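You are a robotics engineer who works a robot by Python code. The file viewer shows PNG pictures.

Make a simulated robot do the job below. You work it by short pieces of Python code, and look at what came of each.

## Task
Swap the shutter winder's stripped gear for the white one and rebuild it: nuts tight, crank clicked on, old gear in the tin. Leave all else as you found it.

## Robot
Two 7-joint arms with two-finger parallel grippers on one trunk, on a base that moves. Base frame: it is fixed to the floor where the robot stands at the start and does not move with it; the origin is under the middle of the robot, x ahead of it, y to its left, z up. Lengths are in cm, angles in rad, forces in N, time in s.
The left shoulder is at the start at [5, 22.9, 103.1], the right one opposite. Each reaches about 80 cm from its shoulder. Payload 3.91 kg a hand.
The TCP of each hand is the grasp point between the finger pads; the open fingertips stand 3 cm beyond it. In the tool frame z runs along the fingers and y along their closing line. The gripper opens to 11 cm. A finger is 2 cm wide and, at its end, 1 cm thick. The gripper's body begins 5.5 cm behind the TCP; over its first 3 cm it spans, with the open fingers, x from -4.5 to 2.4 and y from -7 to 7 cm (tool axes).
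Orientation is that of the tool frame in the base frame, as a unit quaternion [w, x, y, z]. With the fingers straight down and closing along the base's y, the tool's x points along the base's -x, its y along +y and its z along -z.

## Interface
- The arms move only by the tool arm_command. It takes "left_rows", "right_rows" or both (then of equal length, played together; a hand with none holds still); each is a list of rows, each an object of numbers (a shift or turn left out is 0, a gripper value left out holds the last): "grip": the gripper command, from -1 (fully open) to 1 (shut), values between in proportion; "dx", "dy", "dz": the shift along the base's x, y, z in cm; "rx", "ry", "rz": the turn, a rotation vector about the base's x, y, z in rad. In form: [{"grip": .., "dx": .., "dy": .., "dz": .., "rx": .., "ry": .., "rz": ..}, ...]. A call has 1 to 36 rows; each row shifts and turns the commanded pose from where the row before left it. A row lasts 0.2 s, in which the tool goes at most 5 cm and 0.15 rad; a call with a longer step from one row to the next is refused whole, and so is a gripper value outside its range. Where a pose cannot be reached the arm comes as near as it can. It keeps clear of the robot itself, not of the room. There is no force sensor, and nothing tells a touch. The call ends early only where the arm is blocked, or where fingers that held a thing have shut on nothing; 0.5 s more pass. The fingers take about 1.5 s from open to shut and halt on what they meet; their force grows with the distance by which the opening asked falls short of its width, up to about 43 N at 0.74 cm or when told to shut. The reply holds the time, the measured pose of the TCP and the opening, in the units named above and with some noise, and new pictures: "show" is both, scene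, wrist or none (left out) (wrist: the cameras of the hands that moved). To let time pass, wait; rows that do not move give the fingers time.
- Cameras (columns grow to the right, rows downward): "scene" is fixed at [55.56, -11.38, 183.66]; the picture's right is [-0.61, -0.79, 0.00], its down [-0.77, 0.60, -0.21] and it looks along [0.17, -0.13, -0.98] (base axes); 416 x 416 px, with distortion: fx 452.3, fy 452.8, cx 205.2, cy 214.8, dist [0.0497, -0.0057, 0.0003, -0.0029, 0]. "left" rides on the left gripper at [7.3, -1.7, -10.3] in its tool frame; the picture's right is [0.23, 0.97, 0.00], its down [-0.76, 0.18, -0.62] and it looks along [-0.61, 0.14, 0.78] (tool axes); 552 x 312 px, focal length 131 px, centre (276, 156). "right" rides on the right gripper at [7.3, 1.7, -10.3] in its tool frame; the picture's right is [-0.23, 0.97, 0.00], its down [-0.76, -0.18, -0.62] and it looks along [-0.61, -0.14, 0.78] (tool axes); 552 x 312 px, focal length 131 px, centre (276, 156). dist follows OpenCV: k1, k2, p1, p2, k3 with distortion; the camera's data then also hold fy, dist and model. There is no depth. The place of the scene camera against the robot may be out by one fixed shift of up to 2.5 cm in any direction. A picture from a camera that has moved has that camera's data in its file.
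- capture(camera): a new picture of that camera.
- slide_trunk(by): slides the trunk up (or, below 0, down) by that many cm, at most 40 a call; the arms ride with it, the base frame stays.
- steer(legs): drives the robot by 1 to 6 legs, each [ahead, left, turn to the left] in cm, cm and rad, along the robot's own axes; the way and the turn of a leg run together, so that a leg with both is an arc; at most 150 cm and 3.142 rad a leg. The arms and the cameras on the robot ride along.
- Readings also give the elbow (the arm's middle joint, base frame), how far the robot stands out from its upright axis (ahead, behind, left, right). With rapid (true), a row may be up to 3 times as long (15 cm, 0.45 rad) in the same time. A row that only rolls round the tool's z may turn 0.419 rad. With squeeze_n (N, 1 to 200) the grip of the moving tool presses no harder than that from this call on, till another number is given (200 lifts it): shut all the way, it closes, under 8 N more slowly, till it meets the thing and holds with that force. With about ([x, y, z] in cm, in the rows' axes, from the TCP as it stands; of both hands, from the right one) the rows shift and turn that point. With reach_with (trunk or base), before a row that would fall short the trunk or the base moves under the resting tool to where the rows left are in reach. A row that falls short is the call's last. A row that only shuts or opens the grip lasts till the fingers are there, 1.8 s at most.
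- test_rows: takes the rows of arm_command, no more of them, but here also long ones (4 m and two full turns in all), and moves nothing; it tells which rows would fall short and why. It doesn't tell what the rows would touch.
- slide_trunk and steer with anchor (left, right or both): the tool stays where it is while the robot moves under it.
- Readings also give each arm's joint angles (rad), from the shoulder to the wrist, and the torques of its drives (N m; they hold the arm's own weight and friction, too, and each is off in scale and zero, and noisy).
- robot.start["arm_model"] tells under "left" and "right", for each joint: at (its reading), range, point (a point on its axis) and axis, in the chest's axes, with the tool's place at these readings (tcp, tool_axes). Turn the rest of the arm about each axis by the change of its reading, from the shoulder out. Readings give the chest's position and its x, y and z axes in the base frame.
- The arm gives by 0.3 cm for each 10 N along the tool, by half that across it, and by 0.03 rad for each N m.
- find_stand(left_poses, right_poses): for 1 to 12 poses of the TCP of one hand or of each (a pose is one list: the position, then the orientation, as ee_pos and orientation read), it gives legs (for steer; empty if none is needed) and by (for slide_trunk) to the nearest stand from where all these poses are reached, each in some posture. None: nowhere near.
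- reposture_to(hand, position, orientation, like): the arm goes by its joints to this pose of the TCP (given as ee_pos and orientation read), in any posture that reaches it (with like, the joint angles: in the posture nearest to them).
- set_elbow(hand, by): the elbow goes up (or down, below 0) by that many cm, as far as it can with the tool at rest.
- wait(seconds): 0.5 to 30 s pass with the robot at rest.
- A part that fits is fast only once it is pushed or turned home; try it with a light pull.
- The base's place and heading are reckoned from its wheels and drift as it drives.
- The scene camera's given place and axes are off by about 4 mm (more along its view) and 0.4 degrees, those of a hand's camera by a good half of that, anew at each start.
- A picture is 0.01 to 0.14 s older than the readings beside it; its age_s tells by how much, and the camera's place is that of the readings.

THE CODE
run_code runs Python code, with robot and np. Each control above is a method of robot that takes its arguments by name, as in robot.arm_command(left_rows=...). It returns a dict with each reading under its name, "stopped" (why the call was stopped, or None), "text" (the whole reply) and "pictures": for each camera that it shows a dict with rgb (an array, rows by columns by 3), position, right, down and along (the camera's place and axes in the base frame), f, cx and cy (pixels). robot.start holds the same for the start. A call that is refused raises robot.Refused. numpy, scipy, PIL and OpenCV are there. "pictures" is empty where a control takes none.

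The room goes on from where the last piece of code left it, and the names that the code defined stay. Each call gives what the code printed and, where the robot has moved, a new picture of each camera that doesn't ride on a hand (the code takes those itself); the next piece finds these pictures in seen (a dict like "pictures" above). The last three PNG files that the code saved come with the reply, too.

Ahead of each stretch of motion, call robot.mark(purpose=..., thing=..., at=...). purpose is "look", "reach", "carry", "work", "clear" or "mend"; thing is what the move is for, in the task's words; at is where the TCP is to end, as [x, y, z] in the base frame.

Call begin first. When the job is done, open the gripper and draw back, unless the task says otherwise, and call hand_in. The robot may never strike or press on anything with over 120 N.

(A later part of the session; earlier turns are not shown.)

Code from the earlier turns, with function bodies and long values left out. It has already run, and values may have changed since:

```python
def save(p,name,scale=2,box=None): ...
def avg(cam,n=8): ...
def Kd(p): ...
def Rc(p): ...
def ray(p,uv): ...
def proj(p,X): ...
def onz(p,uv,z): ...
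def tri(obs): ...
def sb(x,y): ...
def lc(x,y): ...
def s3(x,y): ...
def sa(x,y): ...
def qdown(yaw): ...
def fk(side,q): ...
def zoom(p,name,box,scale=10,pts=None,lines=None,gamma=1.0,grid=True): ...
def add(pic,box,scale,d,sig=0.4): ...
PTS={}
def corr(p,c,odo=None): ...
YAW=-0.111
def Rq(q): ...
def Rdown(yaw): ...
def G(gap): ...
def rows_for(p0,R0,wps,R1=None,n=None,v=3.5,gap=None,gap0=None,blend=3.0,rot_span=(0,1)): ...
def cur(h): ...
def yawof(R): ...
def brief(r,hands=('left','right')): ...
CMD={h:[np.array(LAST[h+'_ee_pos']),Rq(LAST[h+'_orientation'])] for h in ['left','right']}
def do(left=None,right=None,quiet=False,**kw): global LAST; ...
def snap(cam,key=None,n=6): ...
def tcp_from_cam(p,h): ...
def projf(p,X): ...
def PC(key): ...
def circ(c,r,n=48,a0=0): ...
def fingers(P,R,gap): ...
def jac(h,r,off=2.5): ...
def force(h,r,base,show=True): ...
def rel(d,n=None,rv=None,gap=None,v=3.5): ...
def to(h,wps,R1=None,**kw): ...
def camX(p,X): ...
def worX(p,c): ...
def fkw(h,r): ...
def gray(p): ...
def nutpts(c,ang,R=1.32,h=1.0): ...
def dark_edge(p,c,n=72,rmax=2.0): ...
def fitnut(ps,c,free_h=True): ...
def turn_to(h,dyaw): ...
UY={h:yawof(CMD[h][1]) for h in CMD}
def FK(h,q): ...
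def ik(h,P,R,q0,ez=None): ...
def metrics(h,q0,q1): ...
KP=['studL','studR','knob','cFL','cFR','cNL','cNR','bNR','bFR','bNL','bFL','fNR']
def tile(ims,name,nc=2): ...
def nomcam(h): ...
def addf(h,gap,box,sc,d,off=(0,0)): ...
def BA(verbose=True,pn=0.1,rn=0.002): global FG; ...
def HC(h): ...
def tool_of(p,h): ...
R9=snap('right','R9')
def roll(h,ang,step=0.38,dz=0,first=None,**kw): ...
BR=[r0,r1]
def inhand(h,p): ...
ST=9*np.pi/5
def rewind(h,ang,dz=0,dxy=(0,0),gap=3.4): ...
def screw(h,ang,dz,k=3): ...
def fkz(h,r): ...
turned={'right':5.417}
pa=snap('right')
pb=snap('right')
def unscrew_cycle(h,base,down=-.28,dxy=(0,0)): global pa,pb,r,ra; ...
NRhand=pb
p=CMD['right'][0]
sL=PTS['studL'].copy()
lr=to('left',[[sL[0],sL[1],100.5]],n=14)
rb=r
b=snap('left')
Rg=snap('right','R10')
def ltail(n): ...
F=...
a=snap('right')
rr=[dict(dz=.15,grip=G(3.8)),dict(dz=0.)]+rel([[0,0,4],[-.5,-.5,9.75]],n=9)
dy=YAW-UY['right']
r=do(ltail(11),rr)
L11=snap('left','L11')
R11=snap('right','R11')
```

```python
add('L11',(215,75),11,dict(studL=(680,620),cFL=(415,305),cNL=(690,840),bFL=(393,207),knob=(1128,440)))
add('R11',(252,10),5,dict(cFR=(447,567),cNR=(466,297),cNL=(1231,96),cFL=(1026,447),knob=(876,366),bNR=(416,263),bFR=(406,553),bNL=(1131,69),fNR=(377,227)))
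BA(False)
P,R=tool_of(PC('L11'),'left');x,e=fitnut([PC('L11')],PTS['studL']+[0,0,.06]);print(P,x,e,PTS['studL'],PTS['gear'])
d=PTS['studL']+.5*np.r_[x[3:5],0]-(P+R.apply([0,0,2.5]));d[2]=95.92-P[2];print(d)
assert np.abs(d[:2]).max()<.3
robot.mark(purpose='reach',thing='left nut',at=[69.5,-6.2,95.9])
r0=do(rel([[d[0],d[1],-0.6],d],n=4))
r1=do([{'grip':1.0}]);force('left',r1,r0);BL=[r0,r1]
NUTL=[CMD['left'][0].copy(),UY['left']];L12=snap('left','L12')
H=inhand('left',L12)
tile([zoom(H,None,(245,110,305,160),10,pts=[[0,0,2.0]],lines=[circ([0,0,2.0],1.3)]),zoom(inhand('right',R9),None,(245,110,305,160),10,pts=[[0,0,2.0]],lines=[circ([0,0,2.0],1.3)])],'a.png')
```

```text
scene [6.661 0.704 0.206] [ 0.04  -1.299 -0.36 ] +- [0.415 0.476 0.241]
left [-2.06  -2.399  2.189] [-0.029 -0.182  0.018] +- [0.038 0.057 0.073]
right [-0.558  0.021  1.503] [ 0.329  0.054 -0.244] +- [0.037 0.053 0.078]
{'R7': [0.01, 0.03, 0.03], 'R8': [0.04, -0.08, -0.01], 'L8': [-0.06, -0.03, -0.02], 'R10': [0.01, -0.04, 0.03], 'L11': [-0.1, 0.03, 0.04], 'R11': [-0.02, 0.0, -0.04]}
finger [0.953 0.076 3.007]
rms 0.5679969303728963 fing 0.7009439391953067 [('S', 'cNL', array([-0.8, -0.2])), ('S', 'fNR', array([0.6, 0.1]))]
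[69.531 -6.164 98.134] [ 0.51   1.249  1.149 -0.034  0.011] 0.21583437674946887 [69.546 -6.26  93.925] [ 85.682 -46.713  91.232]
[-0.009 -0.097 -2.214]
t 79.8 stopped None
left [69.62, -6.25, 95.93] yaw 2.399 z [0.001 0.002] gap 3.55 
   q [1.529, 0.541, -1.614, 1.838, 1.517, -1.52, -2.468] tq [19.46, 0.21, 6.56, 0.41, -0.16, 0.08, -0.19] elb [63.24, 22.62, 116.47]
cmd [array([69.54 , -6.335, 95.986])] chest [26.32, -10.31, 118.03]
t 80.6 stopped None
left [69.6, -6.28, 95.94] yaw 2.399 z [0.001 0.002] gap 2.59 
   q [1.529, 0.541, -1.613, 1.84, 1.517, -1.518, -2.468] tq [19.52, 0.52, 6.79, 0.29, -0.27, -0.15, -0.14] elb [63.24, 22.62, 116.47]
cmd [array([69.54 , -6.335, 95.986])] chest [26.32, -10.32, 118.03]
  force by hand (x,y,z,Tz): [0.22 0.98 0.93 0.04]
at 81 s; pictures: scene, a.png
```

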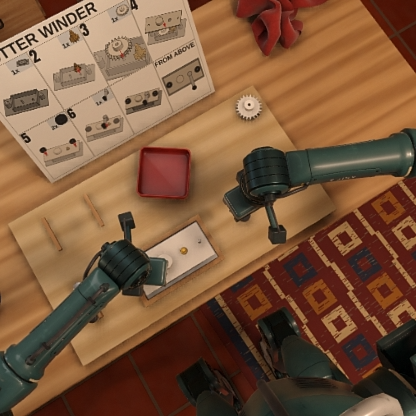

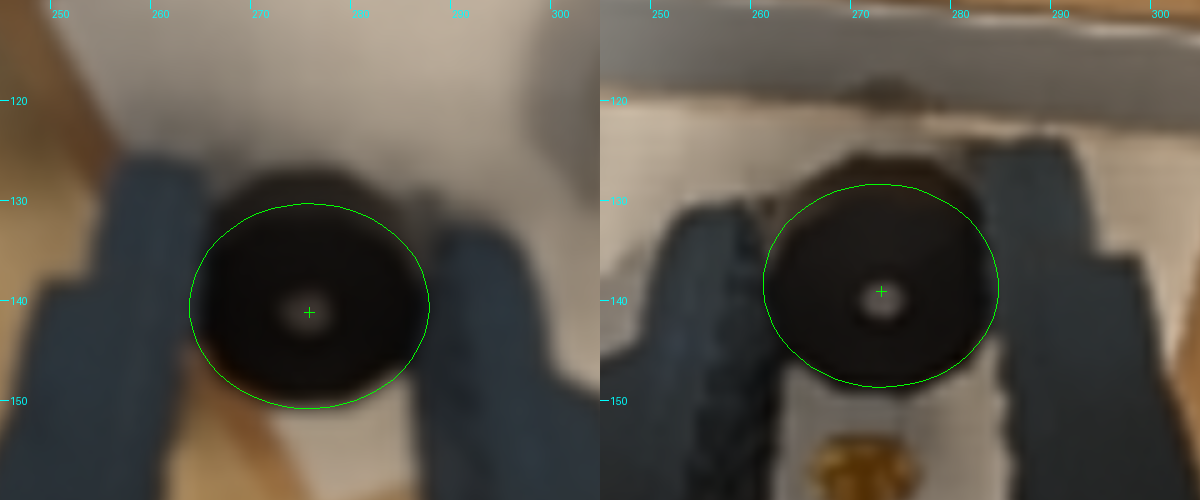

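```python
robot.mark(purpose='work',thing='left nut',at=[69.5,-6.3,96.6])
r=do(roll('left',5.28-.14,first=[.08,.12,.2])+[dict(dz=.07,rz=.14)]);UY['left']+=.14;turned['left']=5.28;F=force('left',r,BL)
assert np.abs(F[:3]).max()<10 and not r['stopped']
ra=rewind('left',-ST,0);force('left',ra,BL)
r=screw('left',ST,.07,k=2);turned['left']+=ST;F=force('left',r,BL)
assert np.abs(F[:3]).max()<10 and not r['stopped']
F=unscrew_cycle('left',BL,0)
b1=snap('right')
tile([zoom(pa,None,(235,100,315,170),8),zoom(pb,None,(235,100,315,170),8)],'a.png');zoom(b1,'b.png',(312,10,552,140),5)
```

```text
t 84.4 stopped None
left [69.6, -6.4, 96.0] yaw 1.399 z [0. 0.] gap 2.59 
   q [1.419, 0.541, -1.489, 1.841, 1.445, -1.607, 2.806] tq [18.92, 0.01, 6.91, 1.04, -0.21, -0.06, -0.08] elb [62.57, 22.86, 114.45]
cmd [array([69.54 , -6.335, 96.056])] chest [26.24, -10.19, 118.03]
  force by hand (x,y,z,Tz): [-0.66 -0.22  0.39  0.02]
t 89.2 stopped None
left [69.64, -6.4, 95.99] yaw 2.022 z [-0.002  0.001] gap 2.59 
   q [1.518, 0.539, -1.609, 1.834, 1.511, -1.522, -2.848] tq [19.88, 1.08, 6.73, 0.5, -0.3, -0.05, -0.04] elb [62.85, 22.8, 116.74]
cmd [array([69.54 , -6.335, 96.056])] chest [26.24, -10.37, 118.3]
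  force by hand (x,y,z,Tz): [0.2  0.34 0.54 0.11]
t 93.0 stopped None
left [69.57, -6.38, 96.16] yaw 1.399 z [-0.001  0.002] gap 2.59 
   q [1.436, 0.539, -1.504, 1.838, 1.459, -1.6, 2.806] tq [18.69, 0.51, 6.66, 0.55, -0.13, -0.12, -0.07] elb [62.94, 22.77, 114.6]
cmd [array([69.54 , -6.335, 96.126])] chest [26.28, -10.13, 118.09]
  force by hand (x,y,z,Tz): [-0.64  0.23 -0.31  0.09]
t 97.6 stopped None
left [69.57, -6.37, 96.18] yaw 2.024 z [0.002 0.006] gap 2.59 
   q [1.531, 0.538, -1.62, 1.838, 1.517, -1.518, -2.84] tq [19.3, 0.26, 6.81, 0.48, -0.07, 0.18, -0.11] elb [63.0, 23.02, 116.95]
cmd [array([69.54 , -6.335, 96.126])] chest [26.25, -10.19, 118.16]
  force by hand (x,y,z,Tz): [-0.43 -0.96 -0.16  0.07]
t 101.4 stopped None
left [69.55, -6.33, 96.33] yaw 1.402 z [0.    0.003] gap 2.59 
   q [1.433, 0.539, -1.497, 1.84, 1.454, -1.606, 2.81] tq [21.75, 0.43, 8.56, 0.61, -0.26, -0.18, -0.11] elb [63.02, 22.69, 114.59]
cmd [array([69.54 , -6.335, 96.476])] chest [26.27, -10.2, 118.11]
  force by hand (x,y,z,Tz): [0.08 0.92 6.37 0.02]
rise [ 0.045 -0.021  0.123] turns 2.6403380995252075
at 101 s; pictures: scene, a.png, b.png
```

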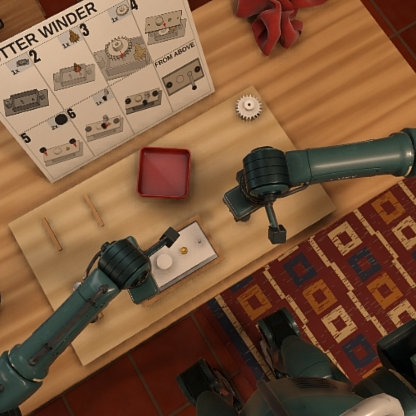

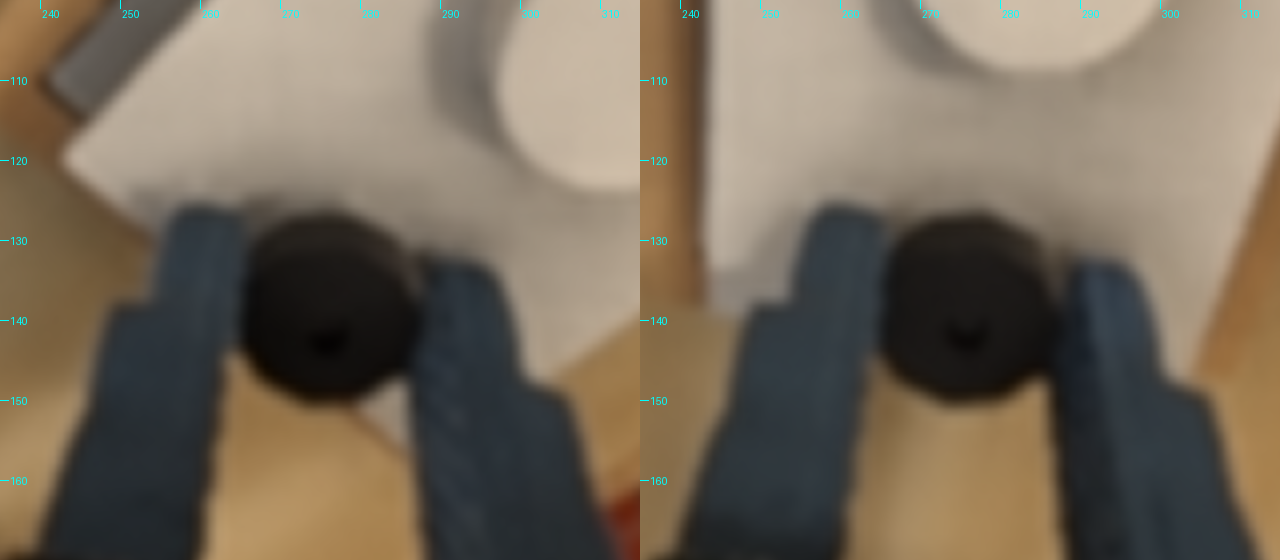

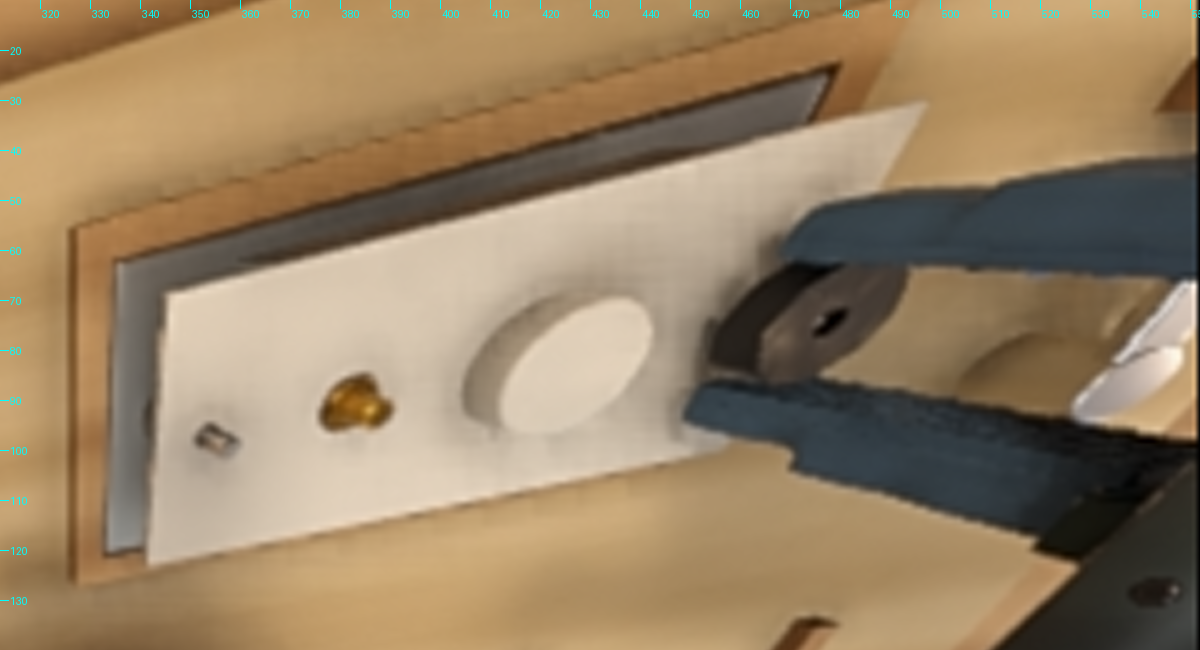

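```python
for i in range(2):
    F=unscrew_cycle('left',BL,-.28)
    if F[2]<4 or r['stopped']: break
b1=snap('right')
tile([zoom(pa,None,(235,100,315,170),8),zoom(pb,None,(235,100,315,170),8)],'a.png');zoom(b1,'b.png',(312,10,552,140),5)
```

```text
t 105.8 stopped None
left [69.56, -6.32, 96.3] yaw 2.020 z [-0.002  0.001] gap 2.59 
   q [1.531, 0.538, -1.621, 1.834, 1.52, -1.515, -2.847] tq [19.34, -0.11, 7.08, 1.22, -0.1, 0.07, -0.13] elb [63.19, 23.14, 117.01]
cmd [array([69.54 , -6.335, 96.196])] chest [26.41, -10.16, 118.33]
  force by hand (x,y,z,Tz): [-0.99 -0.74  0.88 -0.03]
t 109.6 stopped None
left [69.62, -6.44, 96.25] yaw 1.394 z [0.002 0.004] gap 2.59 
   q [1.45, 0.539, -1.515, 1.838, 1.47, -1.595, 2.805] tq [23.35, 0.79, 9.18, 1.44, -0.44, -0.15, -0.13] elb [62.74, 22.67, 114.66]
cmd [array([69.54 , -6.335, 96.546])] chest [26.35, -10.21, 118.03]
  force by hand (x,y,z,Tz): [ 0.54  0.98  8.81 -0.05]
rise [-0.142 -0.04  -0.029] turns 3.5403380995252074
t 114.0 stopped None
left [69.64, -6.37, 96.32] yaw 2.024 z [-0.001  0.005] gap 2.59 
   q [1.536, 0.539, -1.623, 1.836, 1.524, -1.517, -2.847] tq [19.68, 0.52, 6.36, 1.19, -0.02, 0.0, -0.15] elb [62.68, 22.86, 117.13]
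cmd [array([69.54 , -6.335, 96.266])] chest [26.28, -10.15, 118.24]
  force by hand (x,y,z,Tz): [-1.18 -0.06 -0.   -0.02]
t 117.8 stopped None
left [69.62, -6.37, 96.67] yaw 1.394 z [-0.003  0.   ] gap 2.59 
   q [1.454, 0.541, -1.51, 1.834, 1.478, -1.599, 2.8] tq [19.03, 0.5, 6.99, 0.46, -0.21, 0.08, -0.14] elb [62.83, 22.74, 115.1]
cmd [array([69.54 , -6.335, 96.616])] chest [26.27, -10.15, 118.19]
  force by hand (x,y,z,Tz): [ 0.39 -0.47  0.06  0.04]
rise [0.079 0.007 0.409] turns 4.440338099525207
at 118 s; pictures: scene, a.png, b.png
```

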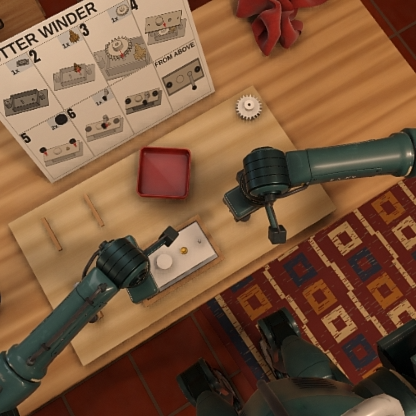

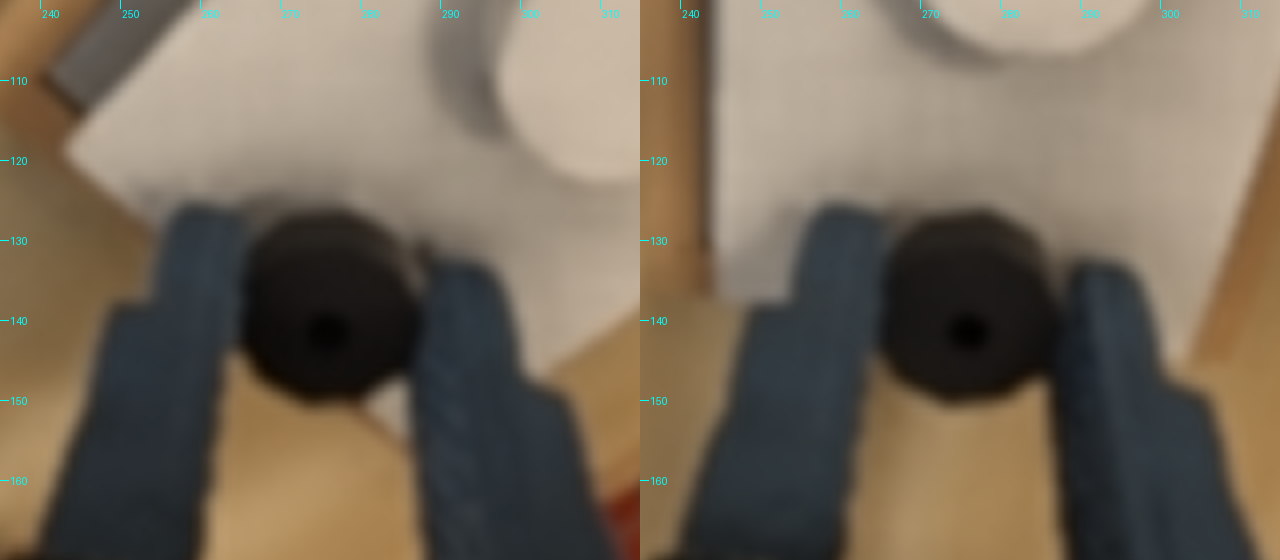

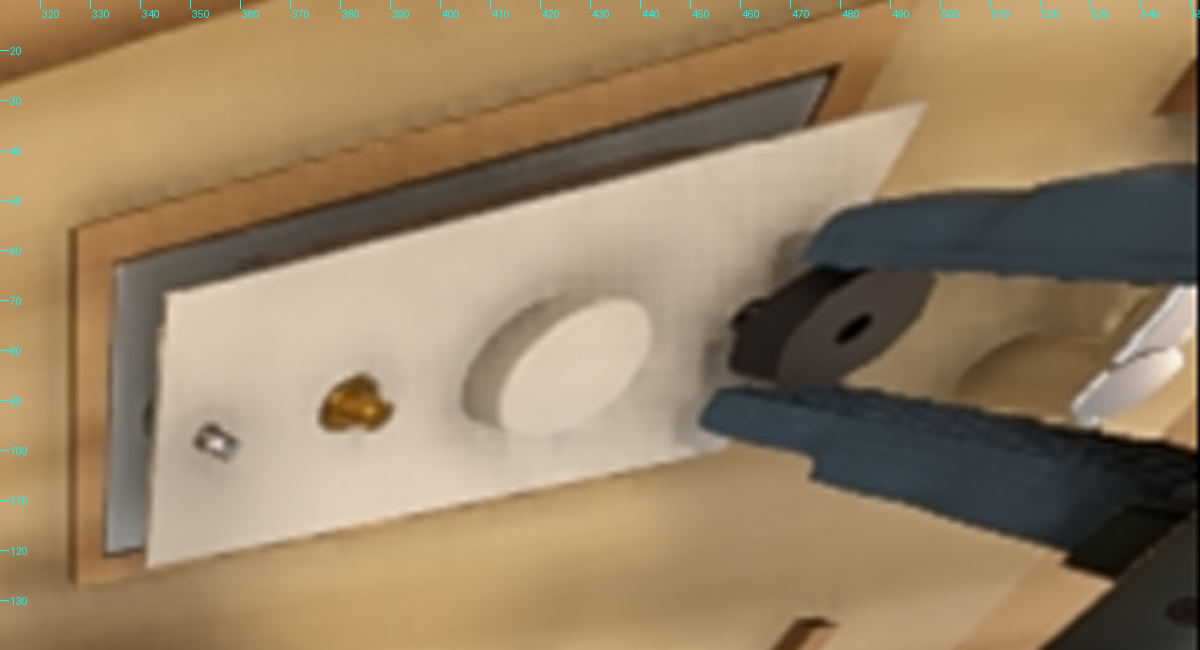

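```python
NUTL_OFF=[CMD['left'][0].copy(),UY['left']];NLhand=pb
robot.mark(purpose='carry',thing='left nut',at=[70.2,0.8,92.5])
p=CMD['left'][0]
r=do(to('left',[[p[0],p[1],99.3],[70.2,0.8,98.6],[70.2,0.8,93.0]],n=11,blend=1.6));rb=r
r=do(rel([0,0,-.45],n=2),quiet=True);F=force('left',r,rb)
for i in range(4):
    if F[2]<-2.0: break
    r=do([dict(dz=-.12)],quiet=True);F=force('left',r,rb)
brief(r,['left']);print(CMD['left'][0])
a=snap('left');tile([zoom(NLhand,None,(235,100,315,170),8),zoom(a,None,(235,100,315,170),8)],'a.png');save(a,'b.png',2.5)
```

```text
t 120.2 stopped None
left [70.11, 0.76, 93.05] yaw 1.399 z [0.001 0.006] gap 2.59 
   q [1.4, 0.752, -1.56, 1.911, 1.414, -1.517, 2.677] tq [18.88, 0.41, 6.57, 0.57, -0.14, 0.0, -0.14] elb [59.48, 28.53, 114.06]
cmd [array([70.2,  0.8, 93. ])] chest [26.27, -10.15, 118.2]
  force by hand (x,y,z,Tz): [-0.07 -0.15 -0.5  -0.03]
  force by hand (x,y,z,Tz): [-0.21 -0.43 -1.37 -0.01]
  force by hand (x,y,z,Tz): [-0.29 -0.7  -3.75 -0.06]
t 121.6 stopped None
left [70.27, 0.75, 92.53] yaw 1.399 z [0.001 0.006] gap 2.59 
   q [1.389, 0.75, -1.566, 1.908, 1.403, -1.508, 2.677] tq [16.19, 0.92, 5.92, 1.14, -0.13, 0.17, -0.19] elb [59.57, 28.61, 113.62]
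[70.2   0.8  92.31]
at 122 s; pictures: scene, a.png, b.png
```

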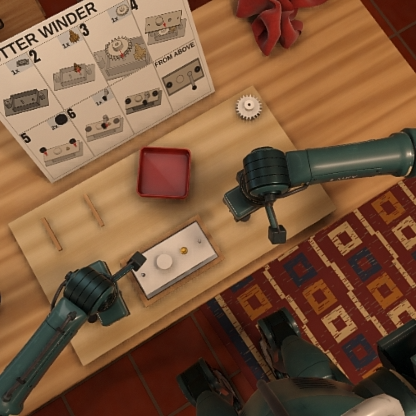

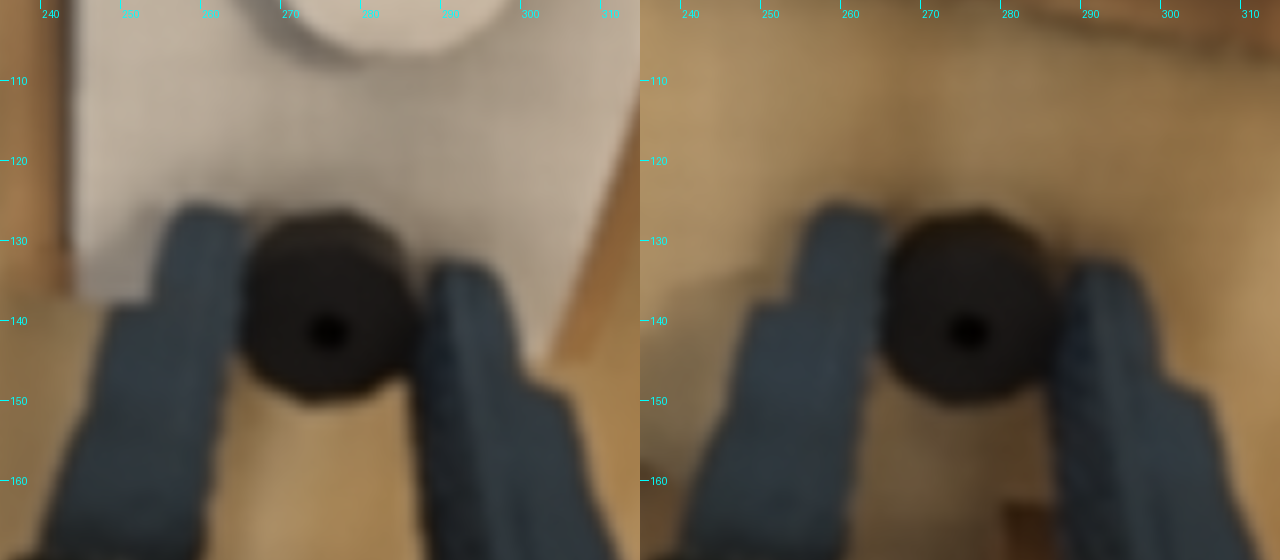

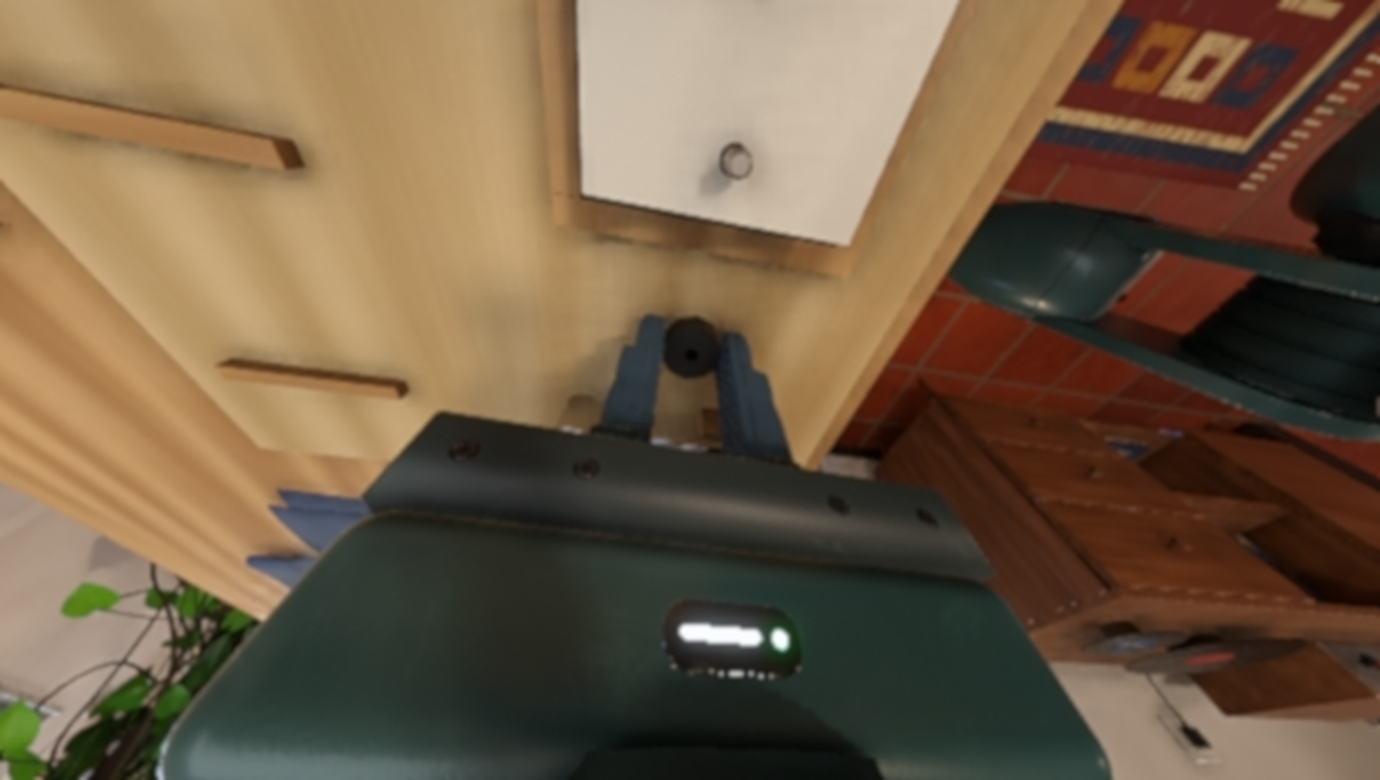

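```python
NUTL_REST=[np.array([70.2,.8,92.43]),UY['left']]
kn=PTS['knob'].copy();print(kn)
robot.mark(purpose='reach',thing='cover',at=[float(kn[0]),float(kn[1]),95.8])
rows=[dict(dz=.08,grip=G(4.3)),dict(dz=0.)];p=CMD['left'][0]+[0,0,.08]
rows+=rows_for(p,None,[[p[0],p[1],99.8],[kn[0],kn[1]-.06,99.8],[kn[0],kn[1]-.06,97.8]],[0,0,YAW-UY['left']],n=19,blend=2,rot_span=(.14,.97));UY['left']=YAW
print(max(abs(w.get('rz',0)) for w in rows))
r=do(rows)
L13=snap('left','L13')
zoom(L13,'a.png',(175,50,375,185),7,pts=[PTS[k] for k in KP])
```

```text
[ 68.931 -11.216  93.812]
0.127676078266096
t 126.5 stopped None
left [69.0, -11.3, 97.9] yaw -0.120 z [0.    0.002] gap 4.26 
   q [1.491, 0.384, -1.529, 1.752, 1.499, -1.599, 1.365] tq [19.29, 0.44, 6.38, 0.51, -0.11, 0.06, -0.1] elb [64.43, 18.32, 116.49]
cmd [array([ 68.931, -11.276,  97.8  ])] chest [26.3, -10.25, 118.52]
at 127 s; pictures: scene, a.png
```

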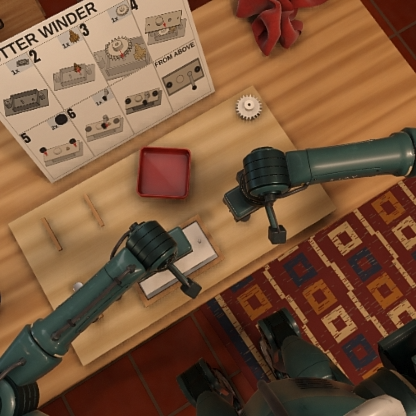

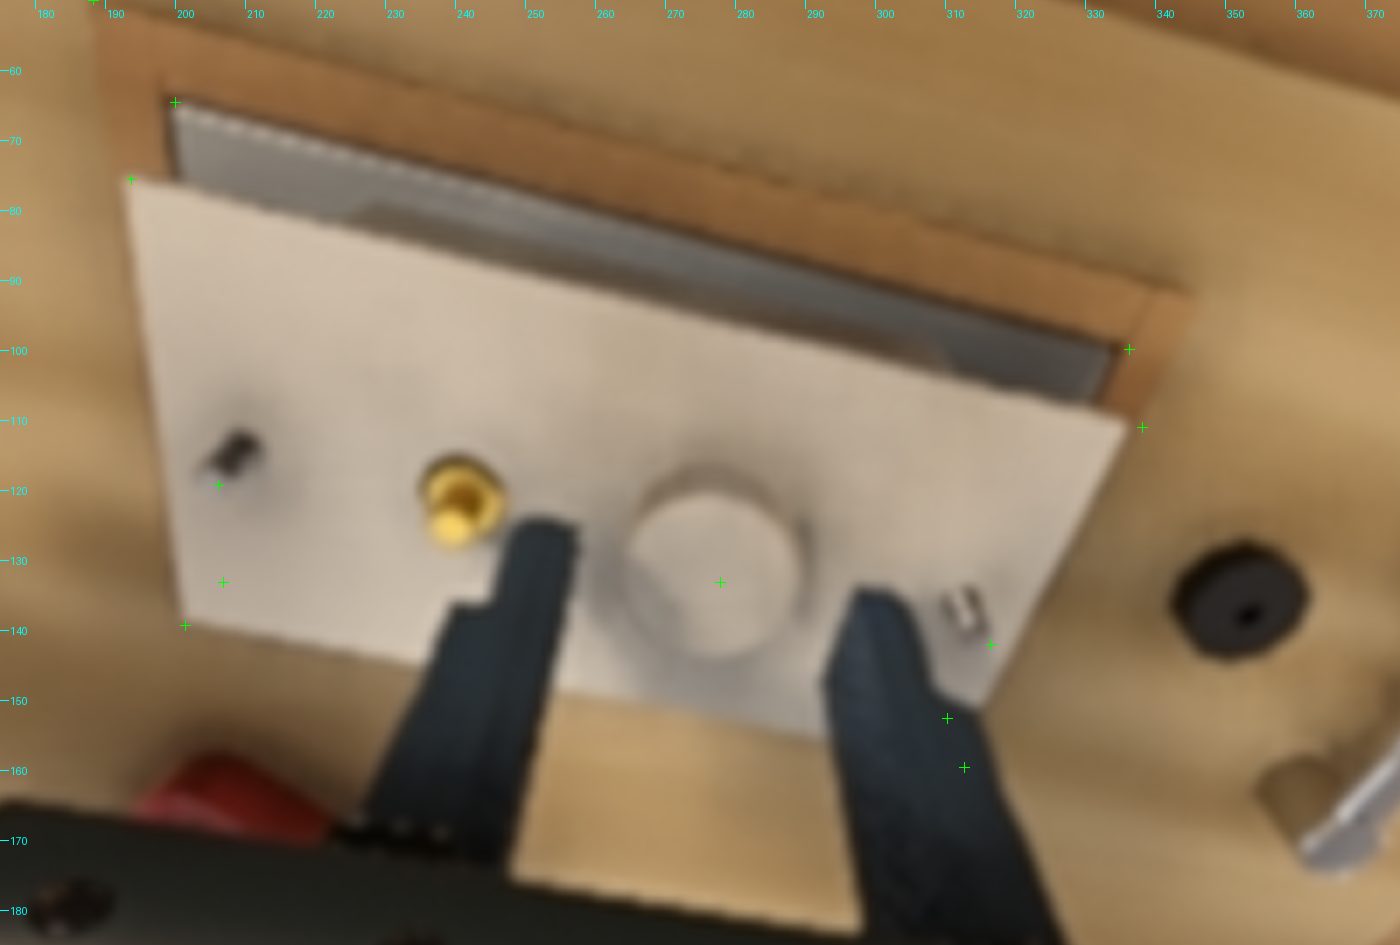

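```python
def intool(h,uv,zt): return onz(HC(h),uv,zt)
k=intool('left',(175+713/7,50+576/7),4.0);print(k)
d=CMD['left'][1].apply([k[0],k[1],0]);d[2]=-2.0;print(d)
r0=do(rel([[d[0],d[1],-.6],d],n=4))
r1=do([{'grip':1.0}]);force('left',r1,r0);BC=[r0,r1]
COVER=[CMD['left'][0].copy(),UY['left']];LC0=snap('left');RC0=snap('right')
robot.mark(purpose='carry',thing='cover',at=[71,9,102])
r=do(rel([0,0,.8],n=3));F=force('left',r,BC);LC1=snap('left');RC1=snap('right');rC1=r
zoom(LC0,'a.png',(165,40,385,185),6);zoom(LC1,'b.png',(165,40,385,185),6);zoom(RC1,'c.png',(312,10,552,140),5)
```

```text
[0.033 0.107 4.   ]
[-0.021  0.11  -2.   ]
t 127.8 stopped None
left [68.89, -11.25, 95.83] yaw -0.120 z [0.    0.002] gap 4.26 
   q [1.456, 0.387, -1.55, 1.751, 1.461, -1.571, 1.361] tq [18.95, 0.92, 6.42, 1.03, -0.14, 0.12, -0.22] elb [64.1, 18.32, 115.3]
cmd [array([ 68.91 , -11.166,  95.8  ])] chest [26.29, -10.25, 118.52]
t 128.3 stopped None
left [68.9, -11.25, 95.82] yaw -0.120 z [0. 0.] gap 2.99 
   q [1.456, 0.389, -1.55, 1.751, 1.461, -1.569, 1.36] tq [19.55, 0.52, 6.43, 0.69, -0.1, 0.0, -0.1] elb [64.1, 18.32, 115.3]
cmd [array([ 68.91 , -11.166,  95.8  ])] chest [26.29, -10.25, 118.52]
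  force by hand (x,y,z,Tz): [-0.13  0.34  0.69  0.12]
t 129.3 stopped None
left [68.95, -11.23, 96.8] yaw -0.120 z [0.    0.002] gap 2.99 
   q [1.468, 0.389, -1.538, 1.754, 1.475, -1.585, 1.363] tq [20.84, -0.41, 6.83, 0.83, -0.11, -0.06, -0.22] elb [64.28, 18.29, 115.34]
cmd [array([ 68.91 , -11.166,  96.6  ])] chest [26.3, -10.25, 118.52]
  force by hand (x,y,z,Tz): [-0.13  0.19  2.39 -0.09]
at 129 s; pictures: scene, a.png, b.png, c.png
```

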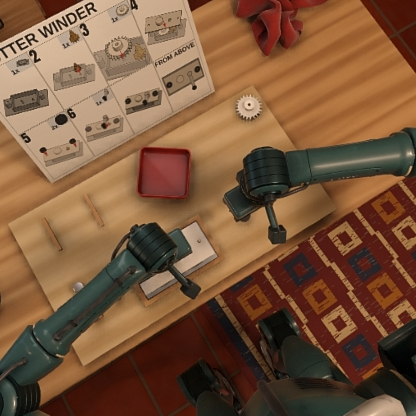

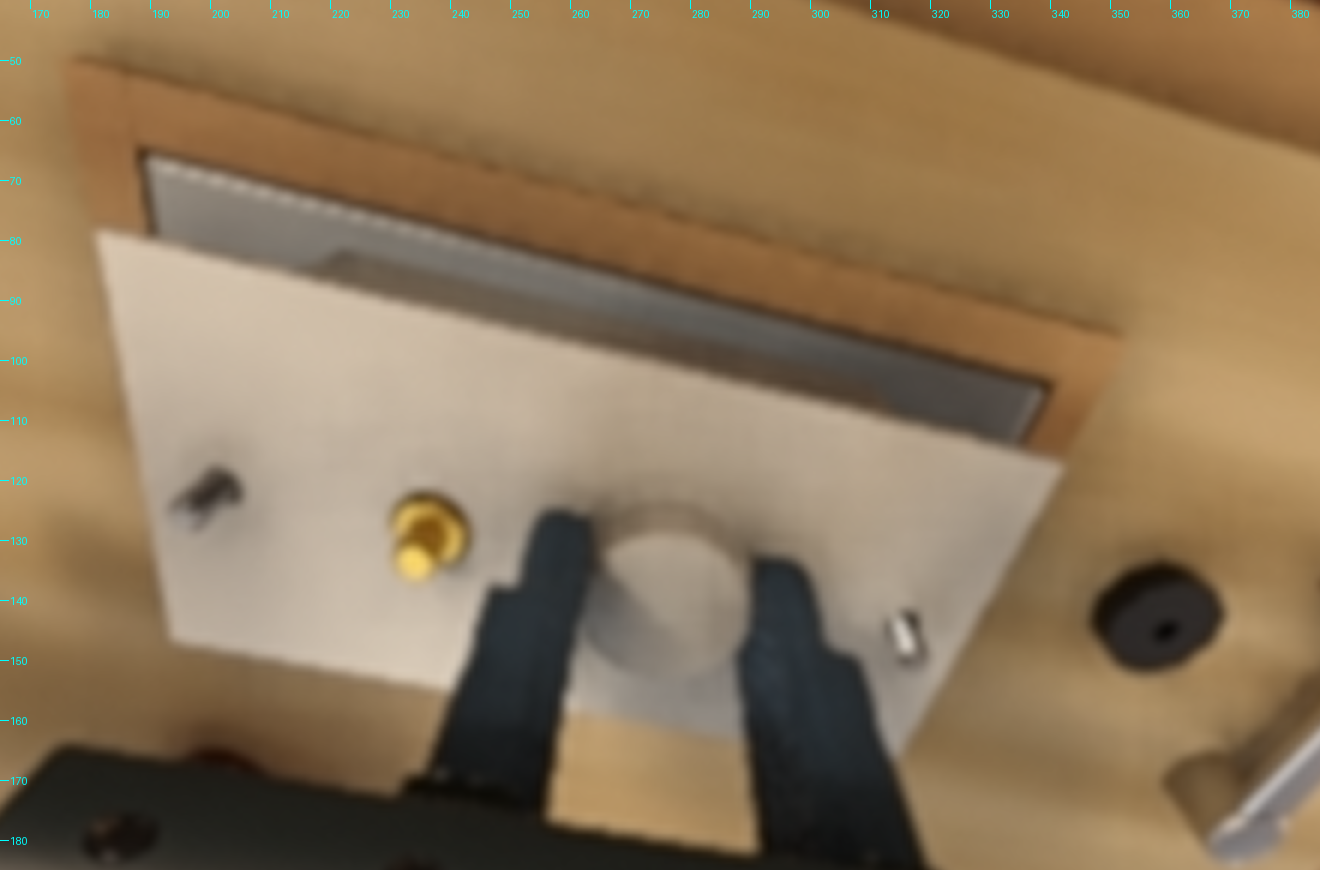

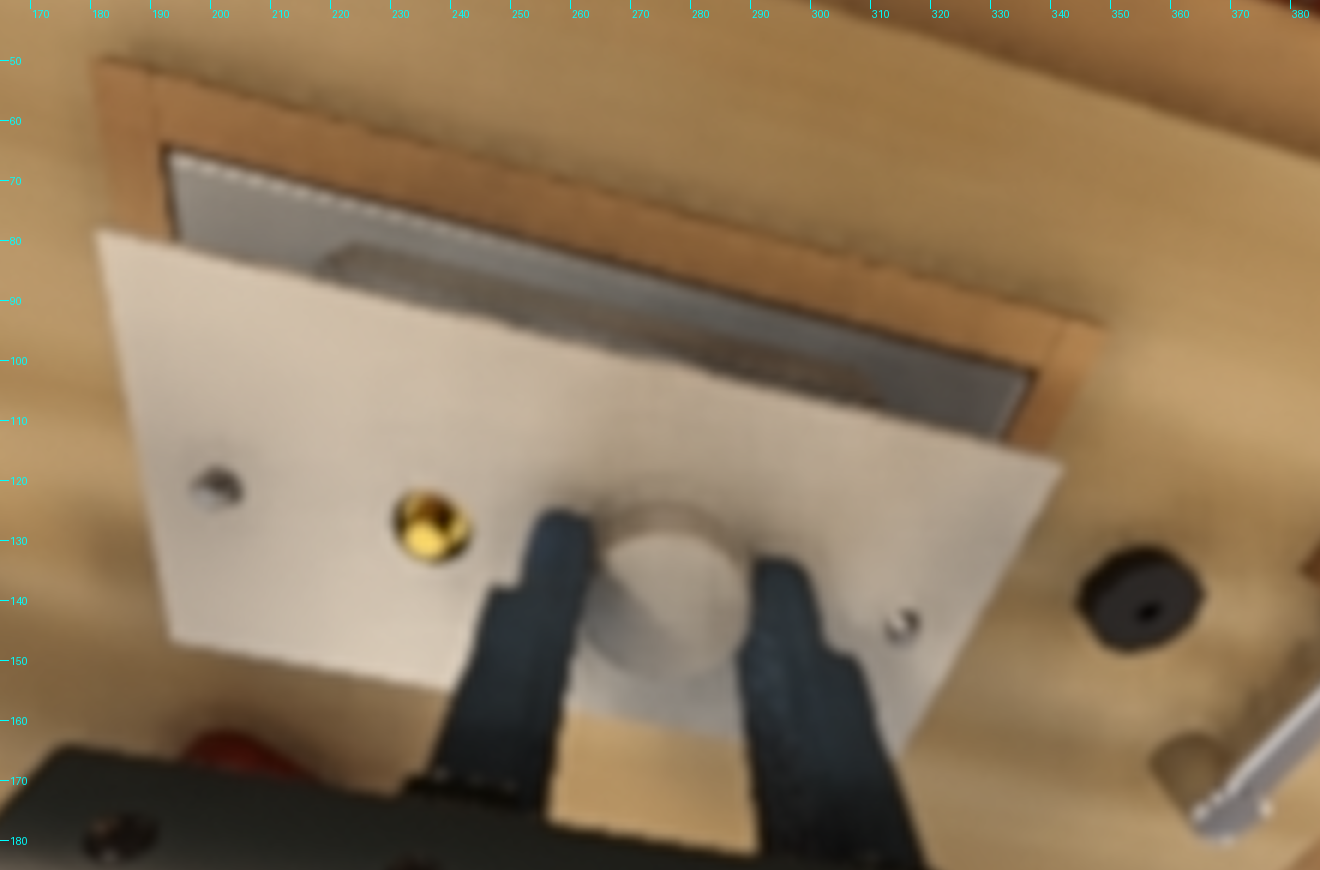

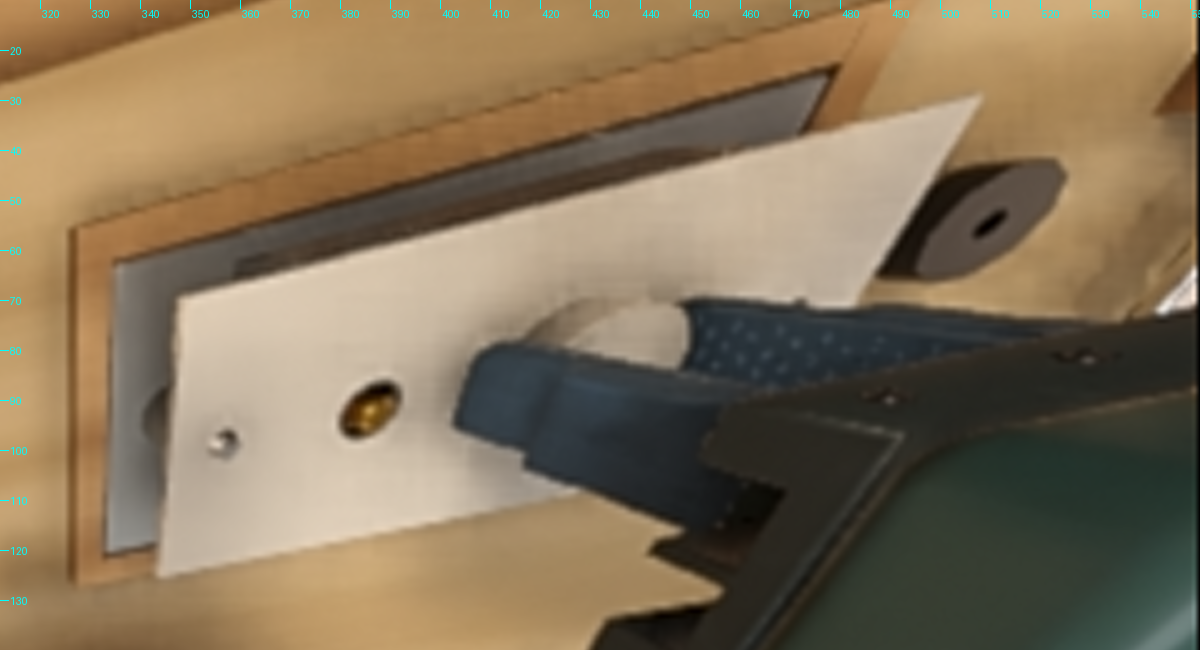

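```python
r=do(rel([0,0,1.4],n=3));F=force('left',r,BC);LC2=snap('left');RC2=snap('right');rC2=r
assert F[2]<6
p=CMD['left'][0]
r=do(to('left',[[p[0],p[1],101.5],[71.3,10.5,101.5]],v=3.2,blend=2))
S14=snap('scene',n=12);R14=snap('right','R14',n=10);L14=snap('left','L14')
zoom(S14,'a.png',(120,215,225,305),13);zoom(R14,'b.png',(322,20,492,135),8.5);save(L14,'c.png',2.5)
```

```text
t 130.2 stopped None
left [68.83, -11.16, 98.21] yaw -0.120 z [0.    0.002] gap 2.99 
   q [1.487, 0.389, -1.518, 1.758, 1.499, -1.609, 1.363] tq [20.55, 0.48, 6.65, 0.76, -0.07, -0.01, -0.15] elb [64.26, 18.29, 116.08]
cmd [array([ 68.91 , -11.166,  98.   ])] chest [26.3, -10.25, 118.52]
  force by hand (x,y,z,Tz): [-0.12  0.31  1.75  0.01]
t 132.7 stopped None
left [71.39, 10.41, 101.6] yaw -0.118 z [ 0.004 -0.   ] gap 2.99 
   q [1.503, 1.026, -1.421, 1.953, 1.571, -1.669, 0.925] tq [16.74, 0.5, 6.85, -0.23, -0.14, -0.12, -0.16] elb [54.69, 35.23, 117.34]
cmd [array([ 71.3,  10.5, 101.5])] chest [26.29, -10.24, 118.52]
at 133 s; pictures: scene, a.png, b.png, c.png
```

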